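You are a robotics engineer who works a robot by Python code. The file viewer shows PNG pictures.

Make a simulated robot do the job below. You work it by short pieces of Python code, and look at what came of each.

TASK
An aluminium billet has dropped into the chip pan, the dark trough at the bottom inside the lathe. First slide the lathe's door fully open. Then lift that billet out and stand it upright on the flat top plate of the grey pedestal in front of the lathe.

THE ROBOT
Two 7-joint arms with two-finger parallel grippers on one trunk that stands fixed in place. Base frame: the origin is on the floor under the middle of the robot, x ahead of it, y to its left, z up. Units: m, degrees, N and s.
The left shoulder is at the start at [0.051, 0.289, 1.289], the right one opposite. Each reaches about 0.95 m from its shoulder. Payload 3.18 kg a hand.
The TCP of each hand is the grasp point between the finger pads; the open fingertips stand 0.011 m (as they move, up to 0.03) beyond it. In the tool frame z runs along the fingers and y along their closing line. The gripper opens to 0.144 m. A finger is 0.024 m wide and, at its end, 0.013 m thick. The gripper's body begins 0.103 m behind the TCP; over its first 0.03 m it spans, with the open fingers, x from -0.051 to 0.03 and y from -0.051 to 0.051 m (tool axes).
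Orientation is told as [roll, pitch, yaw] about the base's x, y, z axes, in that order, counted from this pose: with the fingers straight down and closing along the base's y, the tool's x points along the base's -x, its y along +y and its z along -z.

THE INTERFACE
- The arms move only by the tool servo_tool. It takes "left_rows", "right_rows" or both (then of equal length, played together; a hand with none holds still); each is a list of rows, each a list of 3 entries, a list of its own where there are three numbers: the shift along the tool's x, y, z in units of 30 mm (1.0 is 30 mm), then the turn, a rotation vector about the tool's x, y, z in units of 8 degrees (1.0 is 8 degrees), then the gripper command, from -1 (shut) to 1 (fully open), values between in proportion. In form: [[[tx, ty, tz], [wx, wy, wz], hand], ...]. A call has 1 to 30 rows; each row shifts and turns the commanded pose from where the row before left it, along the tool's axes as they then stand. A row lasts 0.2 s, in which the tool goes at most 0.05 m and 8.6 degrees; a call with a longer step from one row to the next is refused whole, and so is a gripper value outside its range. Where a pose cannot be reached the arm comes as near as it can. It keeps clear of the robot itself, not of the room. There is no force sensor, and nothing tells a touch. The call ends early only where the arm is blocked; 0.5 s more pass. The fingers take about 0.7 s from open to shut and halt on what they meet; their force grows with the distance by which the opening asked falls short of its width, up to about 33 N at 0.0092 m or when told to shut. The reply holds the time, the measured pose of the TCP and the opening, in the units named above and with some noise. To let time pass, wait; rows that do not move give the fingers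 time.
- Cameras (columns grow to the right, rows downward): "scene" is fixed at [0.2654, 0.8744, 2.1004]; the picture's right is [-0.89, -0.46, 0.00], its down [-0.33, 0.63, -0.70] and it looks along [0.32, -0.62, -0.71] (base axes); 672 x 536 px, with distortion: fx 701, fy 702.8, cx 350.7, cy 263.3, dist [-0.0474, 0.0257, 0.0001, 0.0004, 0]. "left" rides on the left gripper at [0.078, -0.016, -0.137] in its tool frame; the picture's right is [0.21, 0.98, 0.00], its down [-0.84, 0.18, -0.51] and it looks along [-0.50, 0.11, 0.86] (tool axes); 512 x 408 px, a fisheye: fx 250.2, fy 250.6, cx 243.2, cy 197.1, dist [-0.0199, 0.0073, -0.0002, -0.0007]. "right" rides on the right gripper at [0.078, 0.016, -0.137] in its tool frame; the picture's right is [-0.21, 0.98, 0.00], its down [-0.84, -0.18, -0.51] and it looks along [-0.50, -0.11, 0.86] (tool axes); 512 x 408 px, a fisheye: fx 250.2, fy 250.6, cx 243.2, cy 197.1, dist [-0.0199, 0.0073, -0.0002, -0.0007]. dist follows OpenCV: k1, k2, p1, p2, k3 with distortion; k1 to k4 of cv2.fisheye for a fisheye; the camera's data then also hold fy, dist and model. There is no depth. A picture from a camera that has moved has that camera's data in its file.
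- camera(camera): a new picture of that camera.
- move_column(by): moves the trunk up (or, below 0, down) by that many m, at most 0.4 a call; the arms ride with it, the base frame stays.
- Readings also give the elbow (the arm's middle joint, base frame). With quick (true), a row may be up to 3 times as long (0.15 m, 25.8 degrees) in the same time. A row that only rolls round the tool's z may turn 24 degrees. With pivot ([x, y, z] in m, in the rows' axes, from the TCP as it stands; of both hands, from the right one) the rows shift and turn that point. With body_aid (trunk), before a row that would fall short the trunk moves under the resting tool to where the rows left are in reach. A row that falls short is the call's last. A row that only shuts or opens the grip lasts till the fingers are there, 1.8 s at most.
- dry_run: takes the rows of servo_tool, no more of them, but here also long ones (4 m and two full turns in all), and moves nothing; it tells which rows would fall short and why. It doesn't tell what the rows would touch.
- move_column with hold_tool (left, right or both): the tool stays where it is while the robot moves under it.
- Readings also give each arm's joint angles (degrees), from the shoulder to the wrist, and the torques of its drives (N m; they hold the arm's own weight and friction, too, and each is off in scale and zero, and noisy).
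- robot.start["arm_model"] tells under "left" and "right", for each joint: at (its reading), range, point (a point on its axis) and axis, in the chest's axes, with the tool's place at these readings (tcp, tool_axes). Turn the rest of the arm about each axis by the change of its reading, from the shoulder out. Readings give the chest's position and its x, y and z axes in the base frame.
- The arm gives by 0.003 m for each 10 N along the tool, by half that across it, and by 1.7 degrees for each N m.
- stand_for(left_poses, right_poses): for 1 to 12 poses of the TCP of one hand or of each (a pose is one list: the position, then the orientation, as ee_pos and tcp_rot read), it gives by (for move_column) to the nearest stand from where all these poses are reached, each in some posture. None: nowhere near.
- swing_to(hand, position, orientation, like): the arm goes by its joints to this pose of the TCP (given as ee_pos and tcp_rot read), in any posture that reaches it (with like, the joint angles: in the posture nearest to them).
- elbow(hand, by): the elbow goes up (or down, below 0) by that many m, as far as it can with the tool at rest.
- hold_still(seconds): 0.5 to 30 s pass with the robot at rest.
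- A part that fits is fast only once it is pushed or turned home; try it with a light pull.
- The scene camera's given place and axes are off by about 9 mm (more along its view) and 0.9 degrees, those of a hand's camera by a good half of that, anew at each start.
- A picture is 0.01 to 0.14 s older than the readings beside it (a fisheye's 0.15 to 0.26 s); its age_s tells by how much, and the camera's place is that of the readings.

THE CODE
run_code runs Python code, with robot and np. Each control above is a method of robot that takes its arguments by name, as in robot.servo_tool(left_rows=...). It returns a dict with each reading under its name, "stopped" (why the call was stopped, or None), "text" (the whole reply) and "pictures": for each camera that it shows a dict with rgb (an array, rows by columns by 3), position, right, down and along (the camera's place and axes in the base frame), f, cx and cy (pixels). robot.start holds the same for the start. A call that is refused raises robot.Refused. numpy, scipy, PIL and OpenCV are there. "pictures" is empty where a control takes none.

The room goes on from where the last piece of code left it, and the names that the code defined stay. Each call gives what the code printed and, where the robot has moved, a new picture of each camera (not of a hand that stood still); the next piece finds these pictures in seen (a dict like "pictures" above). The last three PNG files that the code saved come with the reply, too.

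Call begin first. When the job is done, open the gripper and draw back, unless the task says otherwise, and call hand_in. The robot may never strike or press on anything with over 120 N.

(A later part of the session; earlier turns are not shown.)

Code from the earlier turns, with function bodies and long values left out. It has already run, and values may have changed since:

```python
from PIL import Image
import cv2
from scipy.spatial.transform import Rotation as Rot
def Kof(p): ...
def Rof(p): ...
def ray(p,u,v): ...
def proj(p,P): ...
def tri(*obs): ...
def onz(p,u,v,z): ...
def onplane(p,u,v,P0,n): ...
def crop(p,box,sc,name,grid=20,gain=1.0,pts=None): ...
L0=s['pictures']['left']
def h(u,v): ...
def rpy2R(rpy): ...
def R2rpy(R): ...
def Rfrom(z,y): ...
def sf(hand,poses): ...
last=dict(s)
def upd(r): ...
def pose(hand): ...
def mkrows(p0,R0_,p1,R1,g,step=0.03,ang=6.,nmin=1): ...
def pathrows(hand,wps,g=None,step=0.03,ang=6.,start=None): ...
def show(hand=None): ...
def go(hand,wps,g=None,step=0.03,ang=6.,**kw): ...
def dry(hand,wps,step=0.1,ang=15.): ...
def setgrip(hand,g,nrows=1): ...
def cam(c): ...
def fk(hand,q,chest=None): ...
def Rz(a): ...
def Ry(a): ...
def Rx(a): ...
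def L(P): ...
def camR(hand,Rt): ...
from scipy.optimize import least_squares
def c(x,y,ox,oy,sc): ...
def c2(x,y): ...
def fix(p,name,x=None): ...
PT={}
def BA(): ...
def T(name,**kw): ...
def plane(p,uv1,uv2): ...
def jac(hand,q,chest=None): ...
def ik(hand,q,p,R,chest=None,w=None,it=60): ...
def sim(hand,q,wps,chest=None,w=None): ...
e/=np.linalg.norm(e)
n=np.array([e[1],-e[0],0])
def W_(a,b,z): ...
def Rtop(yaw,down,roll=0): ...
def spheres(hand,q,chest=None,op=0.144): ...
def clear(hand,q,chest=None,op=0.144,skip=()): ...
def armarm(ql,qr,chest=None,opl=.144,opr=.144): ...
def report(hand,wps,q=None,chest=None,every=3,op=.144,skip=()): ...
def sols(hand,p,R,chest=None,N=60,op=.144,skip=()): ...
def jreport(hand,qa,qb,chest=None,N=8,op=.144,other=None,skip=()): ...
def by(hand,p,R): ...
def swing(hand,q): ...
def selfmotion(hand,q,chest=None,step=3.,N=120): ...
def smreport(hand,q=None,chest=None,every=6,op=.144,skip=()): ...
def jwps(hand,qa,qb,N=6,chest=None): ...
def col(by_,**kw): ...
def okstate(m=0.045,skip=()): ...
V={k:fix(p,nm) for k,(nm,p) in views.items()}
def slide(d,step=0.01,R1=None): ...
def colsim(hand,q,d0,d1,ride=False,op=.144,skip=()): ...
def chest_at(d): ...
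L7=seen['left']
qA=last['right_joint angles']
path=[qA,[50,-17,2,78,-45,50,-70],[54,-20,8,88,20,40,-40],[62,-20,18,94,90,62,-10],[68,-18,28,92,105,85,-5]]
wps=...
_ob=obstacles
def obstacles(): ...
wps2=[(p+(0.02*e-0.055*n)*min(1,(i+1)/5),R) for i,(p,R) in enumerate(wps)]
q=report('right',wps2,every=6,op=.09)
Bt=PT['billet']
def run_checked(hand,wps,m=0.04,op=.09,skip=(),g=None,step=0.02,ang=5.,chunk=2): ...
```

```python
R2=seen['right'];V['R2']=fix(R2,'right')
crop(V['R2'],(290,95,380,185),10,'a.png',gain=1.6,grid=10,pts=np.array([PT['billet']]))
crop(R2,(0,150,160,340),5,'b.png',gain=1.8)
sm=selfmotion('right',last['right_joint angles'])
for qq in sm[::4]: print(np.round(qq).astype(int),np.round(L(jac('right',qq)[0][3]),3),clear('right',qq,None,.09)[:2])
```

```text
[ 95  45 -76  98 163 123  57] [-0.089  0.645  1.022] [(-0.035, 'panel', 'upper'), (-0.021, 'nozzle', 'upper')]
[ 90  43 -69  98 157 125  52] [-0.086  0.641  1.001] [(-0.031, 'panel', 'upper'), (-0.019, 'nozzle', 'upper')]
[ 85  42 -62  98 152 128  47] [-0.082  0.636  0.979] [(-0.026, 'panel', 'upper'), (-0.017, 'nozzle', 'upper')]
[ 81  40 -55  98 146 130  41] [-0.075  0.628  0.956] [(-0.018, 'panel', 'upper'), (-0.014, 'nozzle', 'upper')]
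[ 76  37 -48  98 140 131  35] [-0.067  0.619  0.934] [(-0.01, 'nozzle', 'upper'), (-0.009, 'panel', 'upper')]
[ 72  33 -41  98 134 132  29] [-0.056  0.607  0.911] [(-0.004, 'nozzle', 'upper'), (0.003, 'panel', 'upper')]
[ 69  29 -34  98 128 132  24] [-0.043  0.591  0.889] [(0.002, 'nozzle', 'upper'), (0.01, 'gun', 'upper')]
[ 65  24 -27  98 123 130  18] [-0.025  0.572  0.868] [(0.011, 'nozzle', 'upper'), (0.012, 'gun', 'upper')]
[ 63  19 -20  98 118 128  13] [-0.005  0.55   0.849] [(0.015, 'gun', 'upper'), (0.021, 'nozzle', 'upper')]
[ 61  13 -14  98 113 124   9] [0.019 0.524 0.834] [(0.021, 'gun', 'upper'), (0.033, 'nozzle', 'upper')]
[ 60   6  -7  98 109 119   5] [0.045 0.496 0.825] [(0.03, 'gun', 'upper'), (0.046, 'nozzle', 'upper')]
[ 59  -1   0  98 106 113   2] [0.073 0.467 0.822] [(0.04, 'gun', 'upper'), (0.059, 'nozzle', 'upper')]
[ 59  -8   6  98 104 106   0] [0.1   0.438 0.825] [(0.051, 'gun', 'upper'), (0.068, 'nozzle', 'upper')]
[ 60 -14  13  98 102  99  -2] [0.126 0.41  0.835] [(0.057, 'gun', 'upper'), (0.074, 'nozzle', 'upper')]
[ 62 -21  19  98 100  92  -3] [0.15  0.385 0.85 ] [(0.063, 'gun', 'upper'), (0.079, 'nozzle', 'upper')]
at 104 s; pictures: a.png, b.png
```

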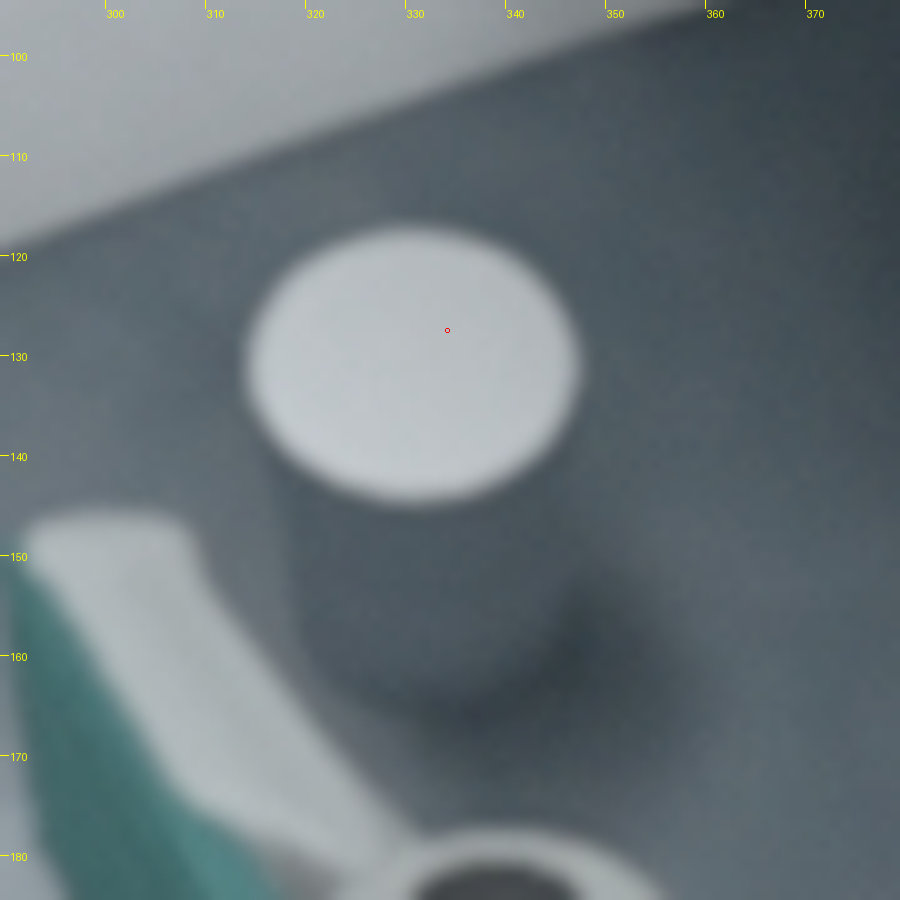

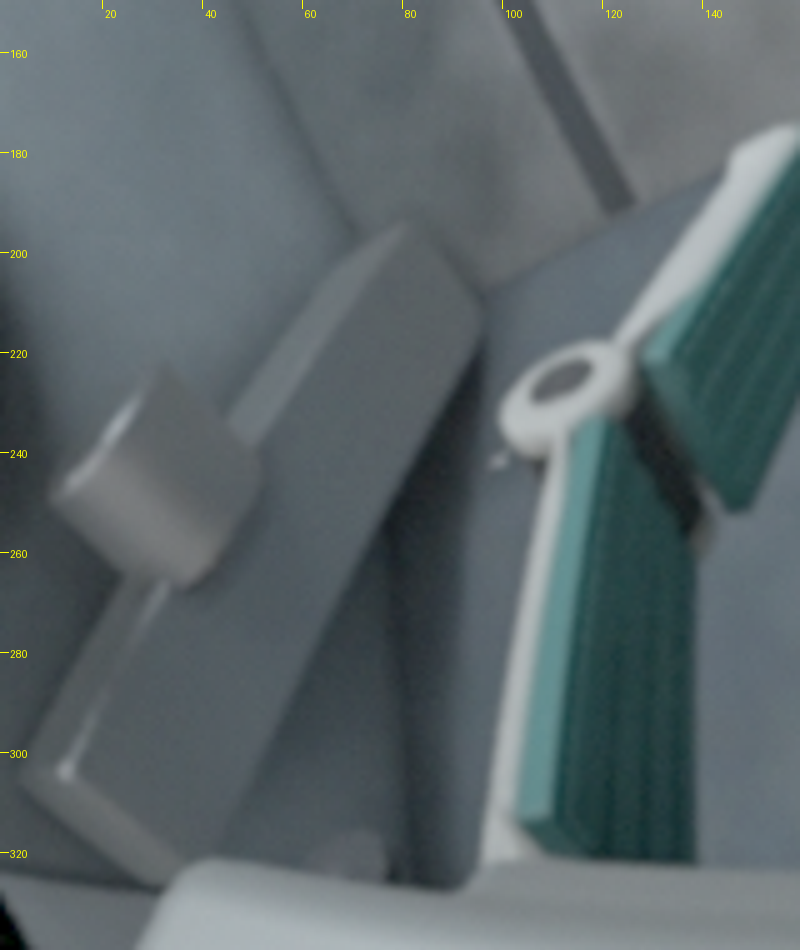

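```python
Bt=PT['billet']
for yaw,dn in [(-55,48),(-62,48)]:
    Rg=Rtop(yaw,dn);G=Bt-[0,0,0.012]
    pre=G-0.09*Rg[:,2]+[0,0,0.03]
    q1=report('right',[(pre,Rg)],every=4,op=.09,skip=('pan',))
    sm=selfmotion('right',q1)
    for qq in sm[::-5][:8]: print('   ',np.round(qq).astype(int),np.round(L(jac('right',qq)[0][3]),3),clear('right',qq,None,.09)[:2])
    q2=report('right',[(G,Rg)],q=q1,every=4,op=.09,skip=('pan',));print(clear('right',q2,None,.09,('pan',))[:5])
    qi=min(sm,key=lambda q:abs(q[2]-50))
    q2=report('right',[(G,Rg)],q=qi,every=4,op=.09,skip=('pan',));print(clear('right',q2,None,.09,('pan',))[:5])
```

```text
[ 60  -8   9  97 105 105  -2] err0.000 elb [0.1  0.44 0.83] [(0.051, 'gun', 'upper'), (0.068, 'nozzle', 'upper')] (0.433, 'upper', 'upper')
[ 60  -2  16  90 110 104  -5] err0.000 elb [0.07 0.47 0.83] [(0.041, 'gun', 'upper'), (0.052, 'turret', 'cam')] (0.437, 'upper', 'upper')
[ 62   4  21  79 115 102  -6] err0.000 elb [0.05 0.51 0.84] [(0.031, 'gun', 'upper'), (0.044, 'nozzle', 'upper')] (0.437, 'upper', 'upper')
    [130  -4 147  79  -3  12  50] [0.132 0.518 1.192] [(0.056, 'turret', 'cam'), (0.06, 'nozzle', 'upper')]
    [129  -6 144  79   8  12  40] [0.138 0.514 1.187] [(0.056, 'turret', 'cam'), (0.061, 'nozzle', 'upper')]
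    [128  -7 142  79  19  13  31] [0.144 0.509 1.181] [(0.056, 'turret', 'cam'), (0.062, 'nozzle', 'upper')]
    [127  -9 139  79  30  14  21] [0.151 0.504 1.174] [(0.056, 'turret', 'cam'), (0.064, 'nozzle', 'upper')]
    [126 -10 136  79  41  16  12] [0.159 0.498 1.165] [(0.056, 'turret', 'cam'), (0.065, 'nozzle', 'upper')]
    [123 -13 132  79  52  19   3] [0.168 0.491 1.153] [(0.056, 'turret', 'cam'), (0.067, 'nozzle', 'upper')]
    [120 -15 126  79  62  23  -4] [0.178 0.482 1.135] [(0.056, 'turret', 'cam'), (0.069, 'nozzle', 'upper')]
    [116 -18 118  79  70  29 -10] [0.189 0.472 1.111] [(0.056, 'turret', 'cam'), (0.072, 'nozzle', 'upper')]
[ 62   5  21  75 118  97  -3] err0.000 elb [0.04 0.51 0.84] [(0.03, 'gun', 'upper'), (0.043, 'nozzle', 'upper')] (0.437, 'upper', 'upper')
[ 64   9  24  55 125  77  10] err0.000 elb [0.03 0.53 0.85] [(0.026, 'gun', 'upper'), (0.027, 'panel', 'fore')] (0.437, 'upper', 'upper')
[(0.026, 'gun', 'upper'), (0.027, 'panel', 'fore'), (0.034, 'nozzle', 'upper'), (0.102, 'turret', 'wrist'), (0.118, 'base', 'fore')]
[ 74 -11  50  75 103  78 -12] err0.000 elb [0.13 0.47 0.89] [(0.058, 'gun', 'upper'), (0.067, 'nozzle', 'upper')] (0.433, 'upper', 'upper')
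[ 73  -2  51  55 108  65   2] err0.000 elb [0.09 0.51 0.88] [(0.05, 'gun', 'upper'), (0.054, 'nozzle', 'upper')] (0.437, 'upper', 'upper')
[(0.05, 'gun', 'upper'), (0.054, 'nozzle', 'upper'), (0.067, 'panel', 'fore'), (0.102, 'turret', 'wrist'), (0.13, 'base', 'body')]
[ 60  -8   9  96 104 105  -1] err0.000 elb [0.1  0.44 0.83] [(0.051, 'gun', 'upper'), (0.068, 'nozzle', 'upper')] (0.432, 'upper', 'upper')
[ 62  -3  15  87 106 105  -1] err0.000 elb [0.08 0.47 0.83] [(0.044, 'gun', 'upper'), (0.051, 'turret', 'cam')] (0.437, 'upper', 'upper')
[ 65   3  20  73 109 102   2] err0.000 elb [0.06 0.51 0.85] [(0.037, 'gun', 'upper'), (0.047, 'nozzle', 'upper')] (0.437, 'upper', 'upper')
    [128  -5 147  73 -14  22  62] [0.137 0.518 1.179] [(0.056, 'turret', 'cam'), (0.06, 'nozzle', 'upper')]
    [127  -7 143  73  -3  22  54] [0.147 0.511 1.171] [(0.056, 'turret', 'cam'), (0.062, 'nozzle', 'upper')]
    [125  -9 139  73   9  22  45] [0.155 0.504 1.162] [(0.056, 'turret', 'cam'), (0.064, 'nozzle', 'upper')]
    [123 -11 135  73  20  23  37] [0.164 0.497 1.151] [(0.056, 'turret', 'cam'), (0.066, 'nozzle', 'upper')]
    [121 -13 130  73  31  25  29] [0.172 0.49  1.138] [(0.056, 'turret', 'cam'), (0.068, 'nozzle', 'upper')]
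    [118 -15 124  73  41  28  21] [0.181 0.482 1.123] [(0.056, 'turret', 'cam'), (0.069, 'nozzle', 'upper')]
    [114 -17 117  73  51  33  14] [0.188 0.474 1.103] [(0.056, 'turret', 'cam'), (0.071, 'nozzle', 'upper')]
    [110 -19 109  73  60  38   8] [0.194 0.466 1.079] [(0.056, 'turret', 'cam'), (0.073, 'nozzle', 'upper')]
[ 65   5  20  69 112  98   5] err0.000 elb [0.06 0.51 0.85] [(0.035, 'gun', 'upper'), (0.044, 'nozzle', 'upper')] (0.437, 'upper', 'upper')
[ 67   9  22  50 119  79  20] err0.000 elb [0.04 0.54 0.87] [(0.03, 'gun', 'upper'), (0.034, 'nozzle', 'upper')] (0.437, 'upper', 'upper')
[(0.03, 'gun', 'upper'), (0.034, 'nozzle', 'upper'), (0.035, 'panel', 'fore'), (0.1, 'turret', 'wrist'), (0.129, 'base', 'fore')]
[ 76 -11  50  69  95  78   0] err0.000 elb [0.14 0.48 0.9 ] [(0.059, 'gun', 'upper'), (0.066, 'nozzle', 'upper')] (0.433, 'upper', 'upper')
[ 75  -1  50  50 100  67  14] err0.000 elb [0.09 0.52 0.89] [(0.051, 'gun', 'upper'), (0.053, 'nozzle', 'upper')] (0.437, 'upper', 'upper')
[(0.051, 'gun', 'upper'), (0.053, 'nozzle', 'upper'), (0.073, 'panel', 'fore'), (0.1, 'turret', 'wrist'), (0.13, 'base', 'body')]
at 104 s; pictures: none, as the robot has not moved
```

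```python
Rg=Rtop(-58,48);G=Bt-[0,0,0.012];pre=G-0.09*Rg[:,2]+[0,0,0.03]
p,R=pose('right')
Rm=R@Rot.from_rotvec(0.55*Rot.from_matrix(R.T@Rg).as_rotvec()).as_matrix()
ok=run_checked('right',[(p+0.55*(pre-p),Rm)],m=0.038)
if ok:
    upd(robot.elbow(hand='right',by=0.015));show('right');print(L(last['right_elbow']),clear('right',last['right_joint angles'],None,.09)[:2])
```

```text
0 [ 61  -3  16  89 108 104  -4] pred [ 61  -3  15  89 108 105  -3] tcp [0.189 0.902 0.856] elb [0.08 0.47 0.83] [(0.043, 'gun', 'upper'), (0.051, 'turret', 'cam')] d 0.213
right pos [0.7683, -0.5096, 0.8559] rot [-7.0, 47.7, 119.5] open 0.0902 
  q [60.3, 21.4, -11.7, 88.7, 126.0, 121.1, 11.5] 
  tq [21.24, 15.98, 0.12, 6.65, -0.41, -0.81, 0.14] elbow [0.3681, -0.4161, 0.8429]
t 107.0 chest [0.0954, 0.0033, 1.0782] [0.9551, -0.001, -0.2964] travel [-0.157, 0.213] stopped None
[-0.0277  0.5549  0.8429] [(0.012, 'gun', 'upper'), (0.015, 'nozzle', 'upper')]
at 107 s; pictures: scene, right, left
```

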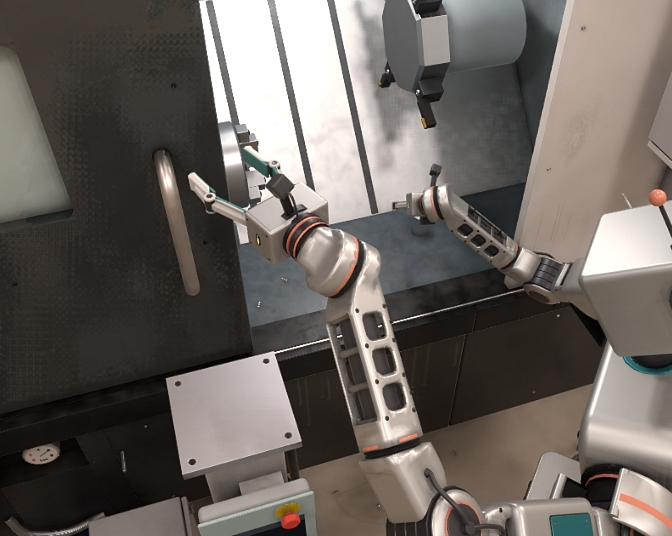

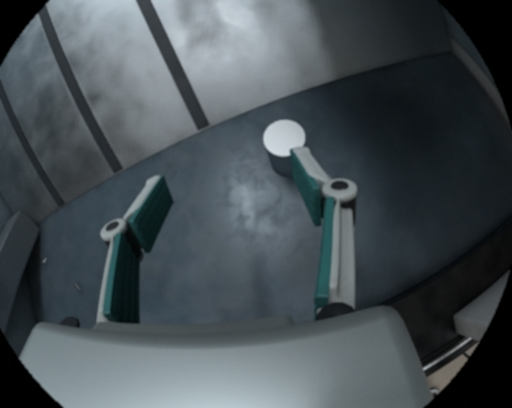

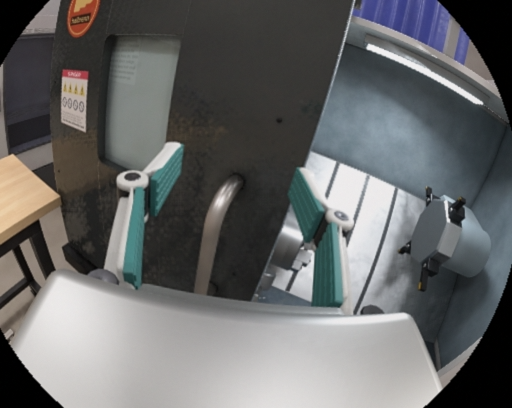

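```python
R3=seen['right'];S8=seen['scene'];print(clear('right',last['right_joint angles'],None,.09)[:5])
upd(robot.elbow(hand='right',by=-0.03));show('right');print(L(last['right_elbow']),clear('right',last['right_joint angles'],None,.09)[:3])
```

```text
[(0.012, 'gun', 'upper'), (0.015, 'nozzle', 'upper'), (0.034, 'panel', 'fore'), (0.052, 'turret', 'cam'), (0.107, 'base', 'upper')]
right pos [0.7651, -0.5136, 0.8551] rot [-6.9, 47.6, 119.6] open 0.0902 
  q [59.0, 11.5, -0.1, 88.5, 117.4, 115.8, 4.0] 
  tq [25.65, 4.65, -0.03, 7.53, -0.41, -0.85, 0.21] elbow [0.3737, -0.3615, 0.8264]
t 108.3 chest [0.0918, 0.0009, 1.0776] [0.9559, -0.0001, -0.2936] travel [-0.157, 0.213] stopped None
[0.0145 0.5197 0.8264] [(0.02, 'gun', 'upper'), (0.034, 'nozzle', 'upper'), (0.052, 'turret', 'cam')]
at 108 s; pictures: scene, right, left
```

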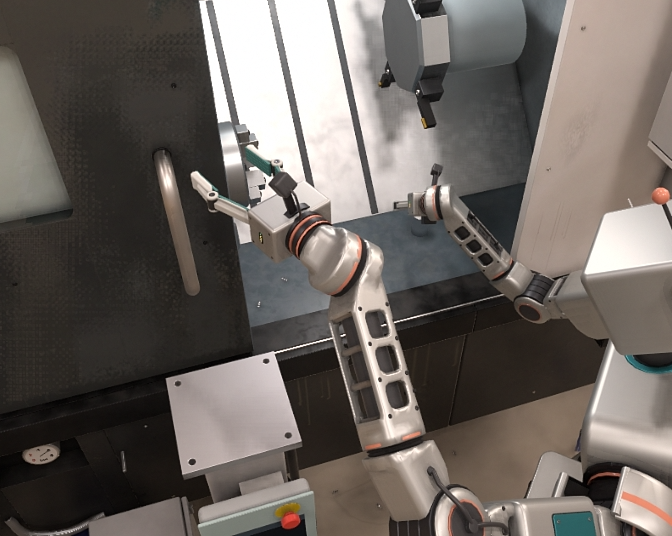

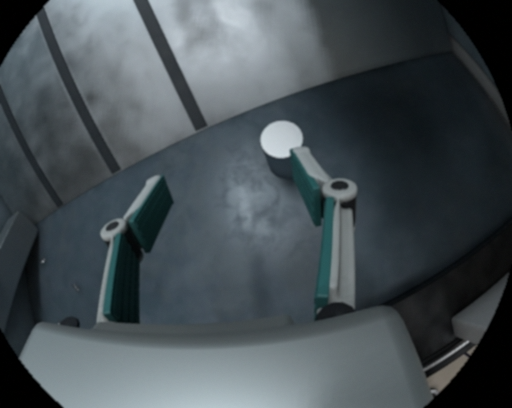

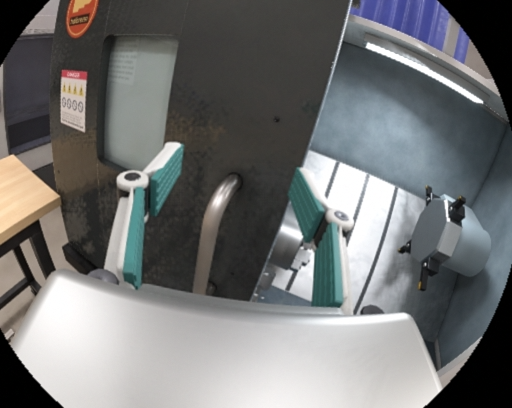

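```python
gunpts=np.array([PT['holder front low'],PT['holder back top'],PT['hook top'],PT['lever end'],PT['lever top'],PT['gunbase'],PT['gunbend'],PT['guntip']])
def seg(p,a,b):
    t=np.clip((p-a)@(b-a)/((b-a)@(b-a)),0,1);return np.linalg.norm(p-a-t*(b-a)),t
def gund(q,chest=None):
    P,R,J,A=jac('right',q,chest);u=P[2]-P[1];u/=np.linalg.norm(u)
    return [tuple(np.round(seg(g,P[1],P[1]+0.364*u),3)) for g in gunpts]
def chp(p,s_): return np.array(p),Ry(np.degrees(np.arcsin(s_)))
for nm,q,ch in [('contact1',[60.3,21.4,-11.7,88.7,126,121,11.5],chp([0.0954,0.0033,1.0782],.2964)),('now',last['right_joint angles'],None),('contact2',[23.5,16.1,-50.7,79.3,-90,26,-53],chp([0.0387,0.0009,1.1977],.0329)),('blocked3',[16.5,8.8,-36.1,79.5,-106,39,-56],chp([0.0361,0.001,1.1965],.0313)),('first',[15,11,-38,80,-102,37,-57],chp([0.0303,0,1.2608],0))]:
    print(nm,[(float(a),float(b)) for a,b in gund(q,ch)])
```

```text
contact1 [(0.173, 0.749), (0.128, 0.755), (0.164, 0.64), (0.138, 0.519), (0.107, 0.472), (0.11, 0.494), (0.171, 0.419), (0.204, 0.445)]
now [(0.176, 0.741), (0.146, 0.728), (0.175, 0.613), (0.147, 0.496), (0.123, 0.438), (0.134, 0.444), (0.193, 0.339), (0.227, 0.355)]
contact2 [(0.102, 1.0), (0.07, 1.0), (0.079, 1.0), (0.059, 0.955), (0.049, 0.859), (0.078, 0.84), (0.171, 0.654), (0.212, 0.638)]
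blocked3 [(0.096, 1.0), (0.107, 1.0), (0.088, 1.0), (0.067, 0.95), (0.088, 0.834), (0.126, 0.795), (0.211, 0.562), (0.25, 0.527)]
first [(0.149, 1.0), (0.132, 1.0), (0.113, 1.0), (0.066, 1.0), (0.061, 1.0), (0.099, 0.98), (0.187, 0.754), (0.227, 0.722)]
at 108 s; pictures: none, as the robot has not moved
```

```python
def head():
    cp=np.array(last['chest position']);cR=np.array(last['chest axes']).T
    return cp+cR@np.array([0.03,0,0.27])
print(head(),proj(V['S'],head()))
tl=[(np.array([0.72,0.0,1.42]),Rtop(-60,5)),(np.array([0.64,-0.13,1.38]),Rtop(-92,8))]
ql=report('left',tl,every=4,op=.03);print(dry('left',tl))
```

```text
[0.1997 0.001  1.3269] [[639.459  275.2629]]
[ 150   38  -91   76   95  -44 -139] err0.000 elb [ 0.58 -0.11  1.28] [(0.155, 'screen', 'upper'), (0.188, 'ped', 'fore')] (0.437, 'upper', 'upper')
[ 144   35  -84   76  109  -42 -154] err0.000 elb [ 0.59 -0.09  1.27] [(0.131, 'screen', 'upper'), (0.166, 'ped', 'fore')] (0.437, 'upper', 'upper')
[ 138   29  -76   72  122  -45 -169] err0.000 elb [ 0.59 -0.04  1.25] [(0.104, 'screen', 'upper'), (0.135, 'ped', 'fore')] (0.437, 'upper', 'upper')
[ 121   14  -43   66  116  -68 -172] err0.000 elb [0.57 0.06 1.18] [(0.065, 'screen', 'upper'), (0.066, 'ped', 'upper')] (0.414, 'finger', 'wrist')
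[ 113  -16    4   57  100 -107 -172] err0.000 elb [0.46 0.18 1.14] [(0.159, 'ped', 'fore'), (0.172, 'screen', 'upper')] (0.376, 'finger', 'wrist')
[ 114  -23   14   55  100 -117 -172] err0.011 elb [0.42 0.2  1.14] [(0.185, 'ped', 'fore'), (0.192, 'cart', 'upper')] (0.353, 'finger', 'wrist')
left hand would fall short: row 6 (row 6: the arm would meet the robot's body; short by 0.025 m and 5.0 degrees; another posture of the arm reaches the last pose; with body_aid the robot looks for a place from which the rows are in reach)
at 109 s; pictures: scene
```

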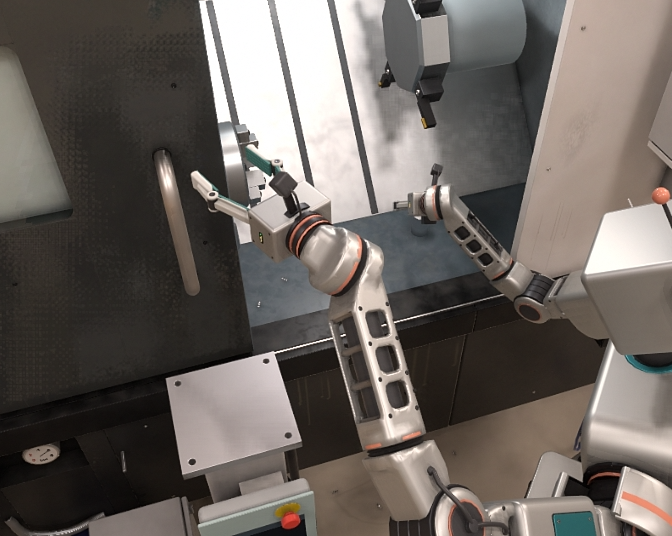

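```python
def fakecam(hand,p,R):
    q=dict(L0);C=camR(hand,R);q['right'],q['down'],q['along']=C
    q['position']=p+R@np.array([0.078,-0.016 if hand=='left' else 0.016,-0.137]);return q
p,R=pose('left')
for tl in [[(p,R@Rz(-60)),(np.array([0.72,0.0,1.36]),Rtop(-60,15,-60)),(np.array([0.62,-0.08,1.30]),Rtop(-85,25,-60))]]:
    ql=report('left',tl,every=4,op=.03);print(dry('left',tl));print(proj(fakecam('left',*tl[-1]),gunpts), proj(fakecam('left',*tl[-1]),W_(0,0.68,0.9)))
```

```text
[ 151   38  -92   75   92  -45 -131] err0.000 elb [ 0.58 -0.12  1.28] [(0.159, 'screen', 'upper'), (0.192, 'cart', 'upper')] (0.437, 'upper', 'upper')
[ 151   38  -92   75   92  -45 -114] err0.000 elb [ 0.58 -0.12  1.28] [(0.16, 'screen', 'upper'), (0.192, 'cart', 'upper')] (0.437, 'upper', 'upper')
[151  38 -93  75  93 -44 -97] err0.000 elb [ 0.58 -0.12  1.28] [(0.161, 'screen', 'upper'), (0.192, 'cart', 'upper')] (0.437, 'upper', 'upper')
[151  38 -93  75  93 -44 -80] err0.000 elb [ 0.58 -0.12  1.28] [(0.162, 'screen', 'upper'), (0.192, 'cart', 'upper')] (0.437, 'upper', 'upper')
[148  37 -90  77 103 -44 -86] err0.000 elb [ 0.58 -0.11  1.27] [(0.148, 'screen', 'upper'), (0.18, 'ped', 'fore')] (0.437, 'upper', 'upper')
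[143  34 -84  76 117 -47 -99] err0.000 elb [ 0.59 -0.08  1.26] [(0.123, 'screen', 'upper'), (0.155, 'ped', 'fore')] (0.437, 'upper', 'upper')
[ 137   27  -78   72  129  -53 -111] err0.000 elb [ 0.59 -0.03  1.25] [(0.101, 'screen', 'upper'), (0.126, 'ped', 'fore')] (0.436, 'finger', 'wrist')
[ 133   23  -73   71  140  -62 -119] err0.000 elb [0.58 0.   1.23] [(0.092, 'screen', 'upper'), (0.104, 'ped', 'upper')] (0.367, 'finger', 'wrist')
[ 130   18  -70   70  150  -73 -124] err0.000 elb [0.57 0.03 1.22] [(0.091, 'ped', 'upper'), (0.093, 'screen', 'upper')] (0.305, 'finger', 'wrist')
every row is in reach
[[191.0627 265.9318]
 [201.8666 254.7579]
 [207.2563 268.0027]
 [214.9653 275.7104]
 [227.1641 271.036 ]
 [235.4545 261.1919]
 [266.5958 244.1885]
 [274.0748 232.9351]] [[198.1055 173.277 ]]
at 109 s; pictures: scene
```

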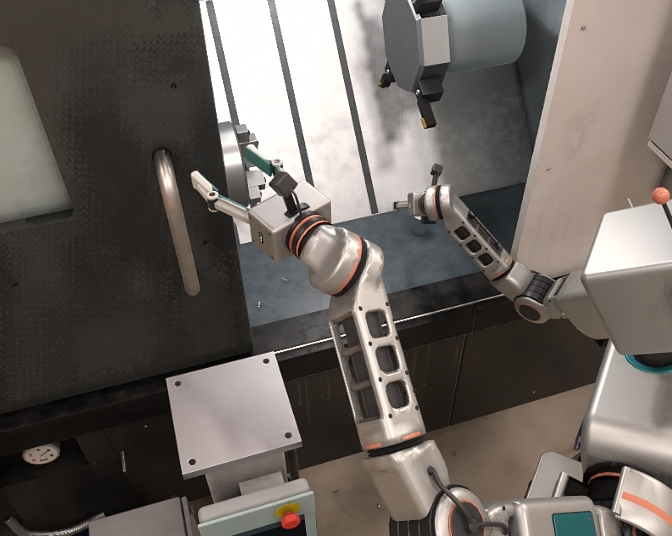

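```python
tl=[(p,R@Rz(-60)),(np.array([0.72,0.02,1.40]),Rtop(-58,12,-60)),(np.array([0.64,-0.05,1.37]),Rtop(-80,20,-60))]
run_checked('left',tl,m=0.06,op=.144,g=1.0,step=0.03,ang=7,chunk=1)
L8=cam('left');V['L8']=fix(L8,'left')
crop(V['L8'],(120,110,340,320),5,'a.png',gain=1.3,pts=gunpts)
```

```text
0 [152  38 -95  75  94 -43 -76] pred [151  38 -93  75  93 -44 -76] tcp [0.712 0.391 1.471] elb [ 0.58 -0.12  1.29] [(0.165, 'screen', 'upper'), (0.19, 'cart', 'upper')] d 0.213
1 [ 138   26  -75   68  132  -56 -112] pred [ 139   26  -77   68  133  -55 -113] tcp [0.53 0.49 1.4 ] elb [ 0.58 -0.02  1.25] [(0.11, 'screen', 'upper'), (0.129, 'ped', 'upper')] d 0.213
2 [ 132   17  -62   63  146  -77 -119] pred [ 134   18  -68   63  150  -74 -122] tcp [0.422 0.485 1.371] elb [0.56 0.04 1.23] [(0.1, 'ped', 'upper'), (0.107, 'screen', 'upper')] d 0.213
at 115 s; pictures: scene, left, a.png
```

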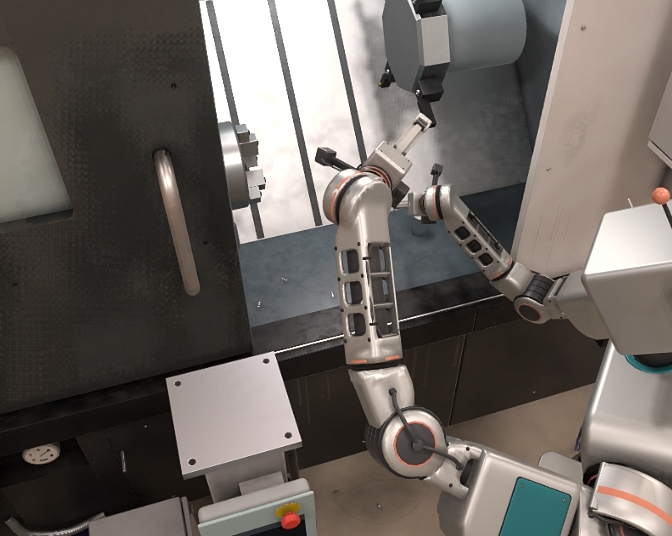

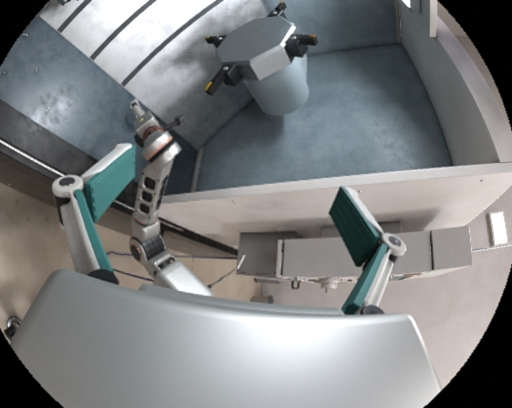

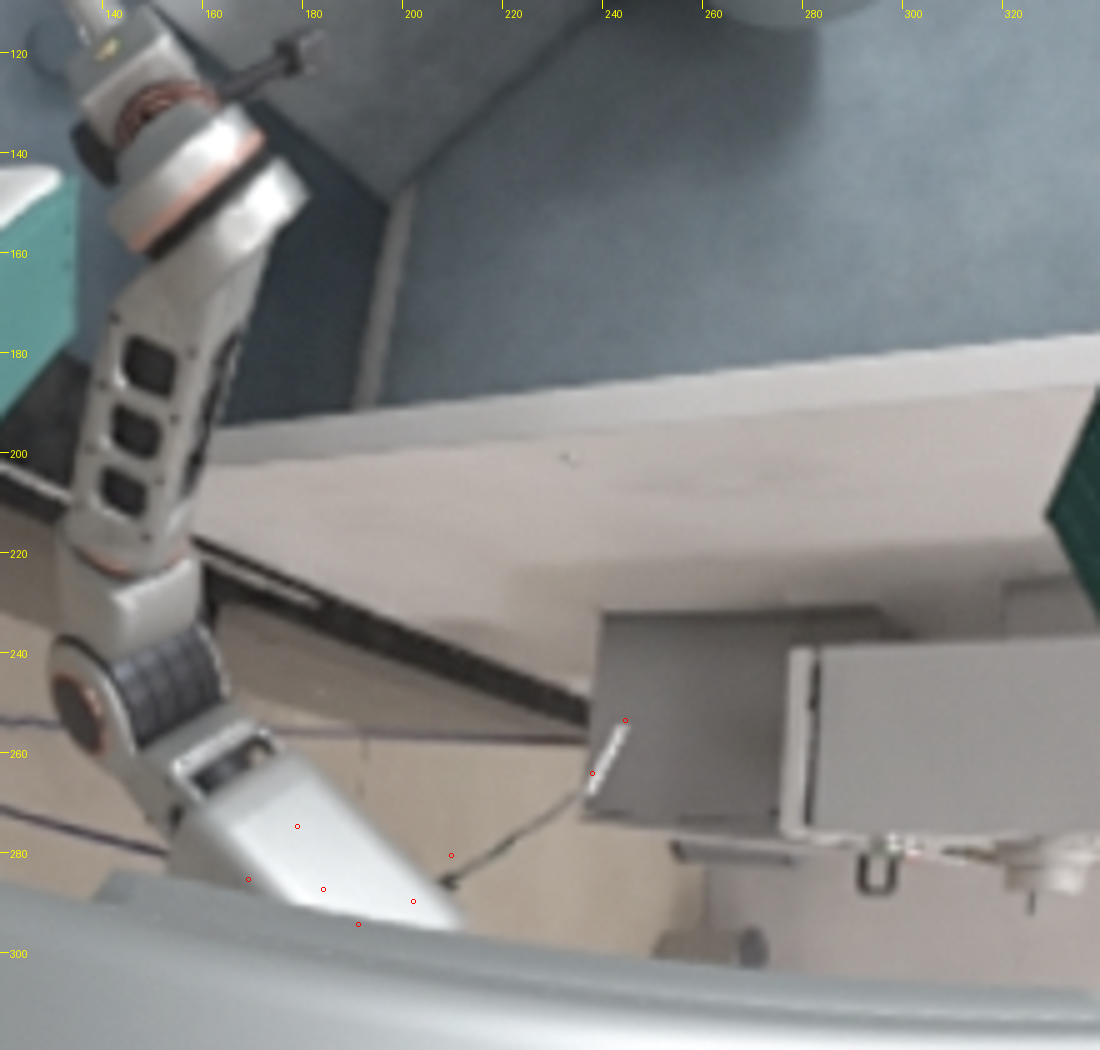

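```python
def spheres(hand,q,chest=None,op=0.144):
    P,R,J,A=jac(hand,q,chest);out=[]
    u=P[2]-P[1];u/=np.linalg.norm(u)
    for t in np.linspace(0,0.364,8): out.append((P[1]+u*t,0.072,'upper'))
    out.append((P[3],0.068,'elbow'))
    v=P[5]-P[4];l=np.linalg.norm(v);v/=l
    for t in np.linspace(-0.08,l,9): out.append((P[4]+v*t,0.055,'fore'))
    out.append((P[5],0.065,'wrist'));out.append((P[6],0.05,'wrist'))
    for y in [-.025,.025]: out.append((P[7]+R@[-.01,y,-.135],0.05,'body'))
    out.append((P[7]+R@[.08,0,-.14],0.025,'cam'))
    for sg in [-1,1]:
        out.append((P[7]+R@[0,sg*(op/2+.007),0.002],0.014,'finger'));out.append((P[7]+R@[0,sg*(op/2+.018),-.045],0.018,'finger'))
    return out
print('contact1',clear('right',[60.3,21.4,-11.7,88.7,126,121,11.5],chp([0.0954,0.0033,1.0782],.2964),.09)[:3])
print('now',clear('right',last['right_joint angles'],None,.09)[:3])
p,R=pose('right');Wp=p-0.251*R[:,2];q0=np.array(last['right_joint angles'])
def loop(ax1,a1,ax2,a2):
    Ra=Rot.from_rotvec(ax1*np.radians(a1)).as_matrix();Rb=Rot.from_rotvec(ax2*np.radians(a2)).as_matrix()
    return [(Wp+0.251*Q[:,2],Q) for Q in [Ra@R,Rb@Ra@R,Rb@R,R]]
for a1,a2 in [(30,30),(30,-30),(-30,30)]:
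  for order in [0,1]:
    w=loop(R[:,0],a1,R[:,1],a2)
    if order: w=w[2::-1]+[w[3]]
    o=sim('right',q0,w);print(a1,a2,order,np.round(o[-1][0]),min(clear('right',q,None,.09)[0] for q,_ in o),max(er for _,er in o))
```

```text
contact1 [(0.002, 'gun', 'upper'), (0.005, 'nozzle', 'upper'), (0.029, 'panel', 'fore')]
now [(0.013, 'gun', 'upper'), (0.027, 'nozzle', 'upper'), (0.051, 'turret', 'cam')]
30 30 0 [ 61.  -4.  17.  89. 108. 103.  -4.] (0.015, 'gun', 'upper') 3.7361382445900316e-06
30 30 1 [ 61.  26. -17.  89. 131. 122.  16.] (-0.012, 'gun', 'upper') 4.22919765229905e-06
30 -30 0 [ 60.  22. -13.  89. 127. 121.  12.] (-0.009, 'gun', 'upper') 3.7536516787685913e-06
30 -30 1 [ 61.  -2.  15.  89. 109. 105.  -3.] (0.013, 'gun', 'upper') 1.4853665318272146e-05
-30 30 0 [ 61.  27. -18.  89. 132. 122.  16.] (-0.02, 'nozzle', 'upper') 9.992960574236628e-06
-30 30 1 [ 59.   3.   9.  89. 112. 109.  -1.] (0.006, 'gun', 'upper') 3.2801878151676286e-06
at 115 s; pictures: none, as the robot has not moved
```

```python
_ob2=obstacles
def obstacles():
    o=_ob2();o['billet']=([.095,.98,.65],[.155,1.04,.72]);o['slant']=([-.3,1.12,.65],[.9,1.5,1.0]);return o
for a1,a2 in [(30,30),(35,35),(40,30),(-30,-30),(-40,-30)]:
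    w=loop(R[:,0],a1,R[:,1],a2)
    o=sim('right',q0,w);print(a1,a2,np.round(o[-1][0]),[np.round(L(x[0]),2).tolist() for x in w])
    best={}
    for q,_ in o:
        for d_,k,pt in clear('right',q,None,.09):
            if k not in best or d_<best[k][0]: best[k]=(d_,pt)
    print('   ',sorted((v[0],k,v[1]) for k,v in best.items())[:5],'q5',min(q[4] for q,_ in o).round(),max(q[4] for q,_ in o).round(),'q6',min(q[5] for q,_ in o).round(),max(q[5] for q,_ in o).round())
```

```text
30 30 [ 61.  -4.  17.  89. 108. 103.  -4.] [[0.31, 0.9, 0.89], [0.3, 0.95, 0.99], [0.17, 0.96, 0.97], [0.19, 0.9, 0.85]]
    [(0.015, 'gun', 'upper'), (0.029, 'nozzle', 'upper'), (0.042, 'turret', 'finger'), (0.071, 'panel', 'fore'), (0.104, 'base', 'fore')] q5 107.0 148.0 q6 61.0 112.0
35 35 [ 63. -10.  24.  89. 105.  97.  -6.] [[0.33, 0.89, 0.9], [0.31, 0.94, 1.01], [0.17, 0.96, 0.99], [0.19, 0.9, 0.85]]
    [(0.014, 'gun', 'upper'), (0.024, 'turret', 'finger'), (0.029, 'nozzle', 'upper'), (0.071, 'panel', 'fore'), (0.104, 'base', 'fore')] q5 104.0 153.0 q6 53.0 112.0
40 30 [ 63.  -9.  23.  89. 105.  98.  -6.] [[0.35, 0.88, 0.91], [0.34, 0.93, 1.0], [0.17, 0.96, 0.97], [0.19, 0.9, 0.85]]
    [(0.014, 'gun', 'upper'), (0.029, 'nozzle', 'upper'), (0.041, 'turret', 'finger'), (0.072, 'panel', 'fore'), (0.105, 'base', 'fore')] q5 105.0 159.0 q6 56.0 112.0
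-30 -30 [ 59.   5.   7.  89. 113. 111.   0.] [[0.07, 0.86, 0.87], [0.09, 0.76, 0.81], [0.21, 0.79, 0.78], [0.19, 0.9, 0.85]]
    [(0.011, 'gun', 'upper'), (0.022, 'nozzle', 'upper'), (0.046, 'panel', 'finger'), (0.052, 'turret', 'cam'), (0.081, 'base', 'finger')] q5 47.0 113.0 q6 111.0 157.0
-40 -30 [ 59.   5.   7.  89. 113. 111.   0.] [[0.03, 0.83, 0.88], [0.05, 0.75, 0.83], [0.21, 0.79, 0.78], [0.19, 0.9, 0.85]]
    [(0.012, 'gun', 'upper'), (0.013, 'panel', 'finger'), (0.023, 'nozzle', 'upper'), (0.052, 'turret', 'cam'), (0.081, 'base', 'finger')] q5 37.0 113.0 q6 111.0 157.0
at 115 s; pictures: none, as the robot has not moved
```

```python
def summary(hand,wps,q0,op=.09,skip=()):
    o=sim(hand,q0,wps);best={}
    for q,_ in o[1:]:
        for d_,k,pt in clear(hand,q,None,op,skip):
            if k not in best or d_<best[k][0]: best[k]=(d_,pt)
    Q=np.array([q for q,_ in o])
    print('end',np.round(o[-1][0]),'err %.3f'%max(er for _,er in o),sorted((v[0],k,v[1]) for k,v in best.items())[:5]);print('  qmin',Q.min(0).round(),'qmax',Q.max(0).round(),'endclear',clear(hand,o[-1][0],None,op,skip)[:3])
    return o[-1][0]
Wp0=Wp.copy();Wp=Wp0+W_(0.025,0.0,-0.05)
w=[(Wp+0.251*R[:,2],R)]+loop(R[:,0],30,R[:,1],28)
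q1=summary('right',w,q0)
w2=loop(R[:,0],30,R[:,1],28)
q2=summary('right',w2,q1)
Rg=Rtop(-58,48);G=Bt-[0,0,0.012];pre=G-0.07*Rg[:,2]+[0,0,0.02]
q3=summary('right',[(pre,Rg),(G,Rg)],q2,skip=('billet','pan'))
```

```text
end [ 59.  -4.  15.  83. 111.  96.   6.] err 0.000 [(0.015, 'gun', 'upper'), (0.033, 'nozzle', 'upper'), (0.058, 'turret', 'cam'), (0.085, 'panel', 'fore'), (0.1, 'base', 'fore')]
  qmin [ 56.  -4.  -1.  83. 105.  55.   6.] qmax [ 59.  10.  15.  86. 150. 111.  25.] endclear [(0.038, 'gun', 'upper'), (0.063, 'nozzle', 'upper'), (0.085, 'turret', 'cam')]
end [ 64. -16.  32.  83. 104.  83.   1.] err 0.000 [(0.036, 'gun', 'upper'), (0.058, 'turret', 'cam'), (0.061, 'nozzle', 'upper'), (0.103, 'billet', 'finger'), (0.127, 'base', 'fore')]
  qmin [ 58. -16.  14.  83. 100.  50.   1.] qmax [ 64.  -3.  32.  85. 144.  93.  22.] endclear [(0.059, 'gun', 'upper'), (0.076, 'nozzle', 'upper'), (0.085, 'turret', 'cam')]
end [ 70.   3.  39.  53. 112.  71.  10.] err 0.000 [(0.037, 'gun', 'upper'), (0.05, 'nozzle', 'upper'), (0.068, 'panel', 'fore'), (0.074, 'turret', 'cam'), (0.083, 'slant', 'finger')]
  qmin [ 65. -14.  33.  53. 104.  71.  -4.] qmax [ 70.   3.  39.  81. 112.  85.  10.] endclear [(0.037, 'gun', 'upper'), (0.05, 'nozzle', 'upper'), (0.068, 'panel', 'fore')]
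at 115 s; pictures: none, as the robot has not moved
```

```python
ok=run_checked('right',w,m=0.012,chunk=1,step=0.025,ang=6)
if ok: ok=run_checked('right',w2,m=0.03,chunk=1,step=0.025,ang=6)
show('right')
```

```text
0 [ 57   8   0  82 119 106  13] pred [ 57   9  -1  83 120 107  13] tcp [0.215 0.903 0.805] elb [0.02 0.5  0.82] [(0.016, 'gun', 'upper'), (0.034, 'nozzle', 'upper')] d 0.213
1 [ 57   4   5  83 150  78  15] pred [ 57   4   5  83 150  78  15] tcp [0.338 0.895 0.837] elb [0.04 0.48 0.81] [(0.022, 'gun', 'upper'), (0.046, 'nozzle', 'upper')] d 0.213
2 [ 57   6   3  83 142  54  19] pred [ 57   6   2  83 142  55  20] tcp [0.322 0.945 0.931] elb [0.04 0.49 0.82] [(0.02, 'gun', 'upper'), (0.041, 'nozzle', 'upper')] d 0.213
3 [ 57   2   8  83 105  74  25] pred [ 57   1   9  83 105  74  25] tcp [0.195 0.958 0.91 ] elb [0.05 0.47 0.81] [(0.027, 'gun', 'upper'), (0.053, 'nozzle', 'upper')] d 0.213
4 [ 59  -5  16  83 110  95   5] pred [ 59  -5  16  83 110  96   6] tcp [0.213 0.902 0.807] elb [0.09 0.45 0.82] [(0.039, 'gun', 'upper'), (0.065, 'nozzle', 'upper')] d 0.213
0 [ 59  -6  18  82 144  75   4] pred [ 59  -7  18  83 144  75   3] tcp [0.338 0.898 0.835] elb [0.09 0.45 0.82] [(0.041, 'gun', 'upper'), (0.066, 'nozzle', 'upper')] d 0.213
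1 [ 58  -3  14  83 142  50   7] pred [ 58  -3  14  83 142  49   8] tcp [0.322 0.944 0.93 ] elb [0.07 0.46 0.82] [(0.036, 'gun', 'upper'), (0.061, 'nozzle', 'upper')] d 0.213
2 [ 59  -7  19  83 101  65  23] pred [ 61 -10  23  83 100  61  22] tcp [0.194 0.957 0.912] elb [0.09 0.44 0.82] [(0.042, 'gun', 'upper'), (0.057, 'turret', 'cam')] d 0.213
3 [ 59  -7  18  83 109  93   5] pred [ 62 -14  28  83 105  86   2] tcp [0.214 0.899 0.803] elb [0.09 0.45 0.83] [(0.043, 'gun', 'upper'), (0.068, 'nozzle', 'upper')] d 0.213
right pos [0.782, -0.4934, 0.8031] rot [-6.5, 47.7, 120.0] open 0.0902 
  q [59.4, -7.0, 18.5, 82.6, 108.7, 93.3, 4.9] 
  tq [25.88, 2.39, -4.31, 8.14, -0.07, -0.79, 0.18] elbow [0.3778, -0.2543, 0.8259]
t 129.5 chest [0.092, -0.0003, 1.0783] [0.956, 0.0, -0.2932] travel [-0.157, 0.213] stopped None
at 130 s; pictures: scene, right
```

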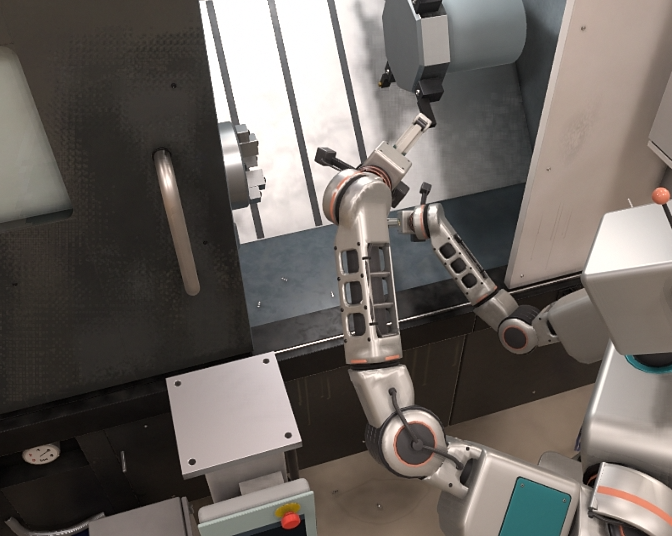

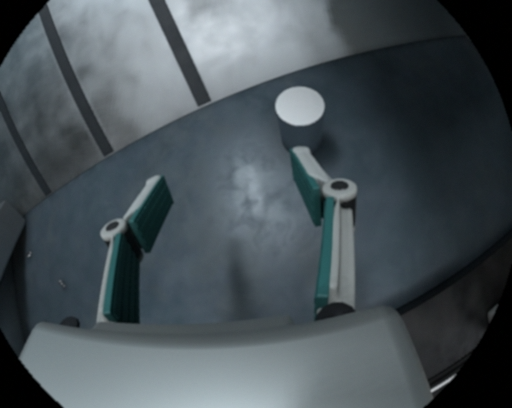

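```python
R4=seen['right']
def top_edge(p,seed,thr=None,win=45):
    g=p['rgb'].astype(float).mean(2);g=cv2.GaussianBlur(g,(0,0),0.6)
    u,v=seed;c0=g[v-2:v+3,u-2:u+3].mean();pts=[]
    from scipy.ndimage import map_coordinates
    for a in np.linspace(0,2*np.pi,48,endpoint=False):
        r=np.arange(3,win,0.2);pr=map_coordinates(g,[v+r*np.sin(a),u+r*np.cos(a)],order=1)
        i=np.argmax(pr<c0*0.78)
        if i==0: continue
        d=-np.gradient(pr);lo=max(0,i-12);j=lo+np.argmax(d[lo:i+12]);pts.append((u+r[j]*np.cos(a),v+r[j]*np.sin(a)))
    return np.array(pts)
E=[(R2,top_edge(R2,(331,131))),(R4,top_edge(R4,(300,106)))]
def fit_top(E,name='right',x0=None,usecal=True):
    rays=[[ray(fix(p,name) if usecal else p,*uv) for uv in pts] for p,pts in E]
    def res(x):
        return np.array([np.linalg.norm((o+d*(x[2]-o[2])/d[2])[:2]-x[:2])-x[3] for rr in rays for o,d in rr])*1000
    o=least_squares(res,[*PT['billet'],0.026],loss='soft_l1',f_scale=0.5);return o.x,np.median(np.abs(o.fun))
print(fit_top(E),fit_top(E,usecal=False),PT['billet'])
q3=summary('right',[(pre,Rg),(G,Rg)],last['right_joint angles'],skip=('billet','pan'))
for yaw,dn in [(-65,45),(-70,42),(-65,50)]:
    R_=Rtop(yaw,dn);print(yaw,dn);summary('right',[(G-0.07*R_[:,2]+[0,0,0.02],R_),(G,R_)],last['right_joint angles'],skip=('billet','pan'))
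```

```text
(array([ 0.7897, -0.6091,  0.7425,  0.0248]), np.float64(0.4907303501906664)) (array([ 0.7916, -0.6122,  0.7427,  0.0255]), np.float64(0.25458381376224426)) [ 0.7954 -0.6352  0.7165]
end [ 66.   8.  27.  53. 120.  76.  13.] err 0.000 [(0.027, 'gun', 'upper'), (0.041, 'nozzle', 'upper'), (0.048, 'panel', 'fore'), (0.074, 'turret', 'cam'), (0.083, 'slant', 'finger')]
  qmin [ 60.  -5.  20.  53. 110.  76.   0.] qmax [ 66.   8.  27.  81. 120.  94.  13.] endclear [(0.027, 'gun', 'upper'), (0.041, 'nozzle', 'upper'), (0.048, 'panel', 'fore')]
-65 45
end [ 68.   8.  24.  48. 113.  76.  26.] err 0.000 [(0.029, 'gun', 'upper'), (0.041, 'nozzle', 'upper'), (0.057, 'panel', 'fore'), (0.077, 'slant', 'finger'), (0.078, 'turret', 'cam')]
  qmin [ 60.  -5.  20.  48. 107.  76.   6.] qmax [ 68.   8.  24.  80. 113.  93.  26.] endclear [(0.029, 'gun', 'upper'), (0.041, 'nozzle', 'upper'), (0.057, 'panel', 'fore')]
-70 42
end [ 69.   8.  22.  43. 107.  76.  36.] err 0.000 [(0.03, 'gun', 'upper'), (0.041, 'nozzle', 'upper'), (0.063, 'panel', 'fore'), (0.073, 'slant', 'finger'), (0.081, 'turret', 'cam')]
  qmin [ 61.  -5.  19.  43. 101.  76.   8.] qmax [ 69.   8.  22.  79. 107.  93.  36.] endclear [(0.03, 'gun', 'upper'), (0.041, 'nozzle', 'upper'), (0.063, 'panel', 'fore')]
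-65 50
end [ 71.   9.  26.  45. 114.  79.  22.] err 0.000 [(0.031, 'gun', 'upper'), (0.04, 'nozzle', 'upper'), (0.052, 'panel', 'fore'), (0.06, 'turret', 'wrist'), (0.077, 'slant', 'finger')]
  qmin [ 61.  -5.  20.  45. 107.  79.   5.] qmax [ 71.   9.  26.  80. 114.  96.  22.] endclear [(0.031, 'gun', 'upper'), (0.04, 'nozzle', 'upper'), (0.052, 'panel', 'fore')]
at 130 s; pictures: none, as the robot has not moved
```

```python
vw=[(W_(0.30,0.97,0.80),Rtop(-75,42)),(W_(0.22,0.94,0.79),Rtop(-62,20)),(W_(0.14,0.92,0.79),Rtop(-50,28))]
q=summary('right',vw,last['right_joint angles'])
for p_,R_ in vw: print(proj(fakecam('right',p_,R_),PT['billet']))
```

```text
end [ 43.  22.  -6.  93. 127.  93.  23.] err 0.039 [(-0.029, 'gun', 'upper'), (-0.001, 'nozzle', 'upper'), (0.026, 'panel', 'fore'), (0.071, 'base', 'fore'), (0.074, 'billet', 'finger')]
  qmin [ 43.  -6. -16.  10.  97.  84.  13.] qmax [ 94.  22.  18.  93. 127.  97.  54.] endclear [(-0.029, 'gun', 'upper'), (-0.001, 'nozzle', 'upper'), (0.026, 'panel', 'fore')]
[[350.6659  99.1115]]
[[314.209 159.605]]
[[255.7321 157.134 ]]
at 130 s; pictures: none, as the robot has not moved
```

```python
Wq=W_(0.165,0.785,0.95)
Rs=[Rtop(-58,48),Rtop(-22,46),Rtop(-28,22),Rtop(-60,22),Rtop(-58,48)]
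vw=[(Wq+0.251*Q[:,2],Q) for Q in Rs]
q=summary('right',vw,last['right_joint angles'])
for p_,R_ in vw: print(L(p_),proj(fakecam('right',p_,R_),PT['billet']))
summary('right',[(G,Rg)],q,skip=('billet','pan'));
```

```text
end [ 68.  -9.  43.  76. 104.  82.  -6.] err 0.000 [(0.028, 'gun', 'upper'), (0.033, 'turret', 'cam'), (0.037, 'billet', 'finger'), (0.051, 'nozzle', 'upper'), (0.071, 'panel', 'fore')]
  qmin [ 59.  -9.  20.  76. 103.  56. -29.] qmax [ 68.   2.  43.  82. 146.  94.  14.] endclear [(0.038, 'billet', 'finger'), (0.054, 'gun', 'upper'), (0.069, 'nozzle', 'upper')]
[0.1291 0.9491 0.7635] [[230.9476 140.6975]]
[0.2349 0.9447 0.7694] [[386.7873 166.1756]]
[0.2356 1.0068 0.856 ] [[367.2985 275.5961]]
[0.1073 1.0105 0.856 ] [[253.7691 275.8122]]
[0.1291 0.9491 0.7635] [[230.9476 140.6975]]
end [ 71.   1.  44.  53. 109.  69.   9.] err 0.000 [(0.041, 'gun', 'upper'), (0.053, 'nozzle', 'upper'), (0.075, 'panel', 'fore'), (0.083, 'slant', 'finger'), (0.094, 'turret', 'wrist')]
  qmin [ 68.  -7.  43.  53. 106.  69.  -3.] qmax [ 71.   1.  44.  71. 109.  79.   9.] endclear [(0.041, 'gun', 'upper'), (0.053, 'nozzle', 'upper'), (0.075, 'panel', 'fore')]
at 130 s; pictures: none, as the robot has not moved
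```

```python
Wq=W_(0.165,0.76,0.96)
Rs=[Rtop(-58,42),Rtop(-22,46),Rtop(-26,24),Rtop(-62,24),Rtop(-58,42)]
vw=[(Wq+0.251*Q[:,2],Q) for Q in Rs]
q=summary('right',vw,last['right_joint angles'])
RV=[]
for w_ in vw:
    if not run_checked('right',[w_],m=0.025,step=0.025,ang=6): break
    robot.hold_still(seconds=0.5);RV.append(cam('right'))
im=Image.new('RGB',(1024,816))
for i,p_ in enumerate(RV[:4]): im.paste(Image.fromarray(p_['rgb']),((i%2)*512,(i//2)*408))
im.point(lambda v:int(255*(v/255)**0.7)).save('a.png')
```

```text
end [ 64. -10.  37.  83. 105.  82.  -5.] err 0.000 [(0.028, 'gun', 'upper'), (0.036, 'turret', 'cam'), (0.053, 'nozzle', 'upper'), (0.059, 'billet', 'finger'), (0.076, 'panel', 'fore')]
  qmin [ 57. -10.  20.  83. 102.  63. -30.] qmax [ 64.   1.  37.  85. 146.  93.  11.] endclear [(0.051, 'gun', 'upper'), (0.064, 'billet', 'finger'), (0.07, 'nozzle', 'upper')]
0 [ 58   0  24  83 112  92  -1] pred [ 58   0  23  83 111  93   0] tcp [0.124 0.945 0.793] elb [0.06 0.47 0.82] [(0.031, 'gun', 'upper'), (0.056, 'nozzle', 'upper')] d 0.213
0 [ 58   1  21  82 139  91 -29] pred [ 58   1  22  83 140  91 -30] tcp [0.236 0.92  0.778] elb [0.05 0.48 0.81] [(0.028, 'gun', 'upper'), (0.054, 'nozzle', 'upper')] d 0.213
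0 [ 58   0  24  83 146  64 -19] pred [ 58  -1  23  83 146  63 -18] tcp [0.241 0.976 0.86 ] elb [0.06 0.47 0.82] [(0.031, 'gun', 'upper'), (0.037, 'turret', 'cam')] d 0.213
0 [ 59  -2  26  83 105  73  12] pred [ 61  -6  31  83 102  68  11] tcp [0.101 0.979 0.856] elb [0.06 0.47 0.82] [(0.034, 'gun', 'upper'), (0.037, 'turret', 'cam')] d 0.213
0 [ 59  -2  25  83 110  91  -1] pred [ 61  -6  31  83 108  87  -3] tcp [0.124 0.944 0.793] elb [0.07 0.47 0.82] [(0.034, 'gun', 'upper'), (0.059, 'nozzle', 'upper')] d 0.213
at 140 s; pictures: scene, right, a.png
```

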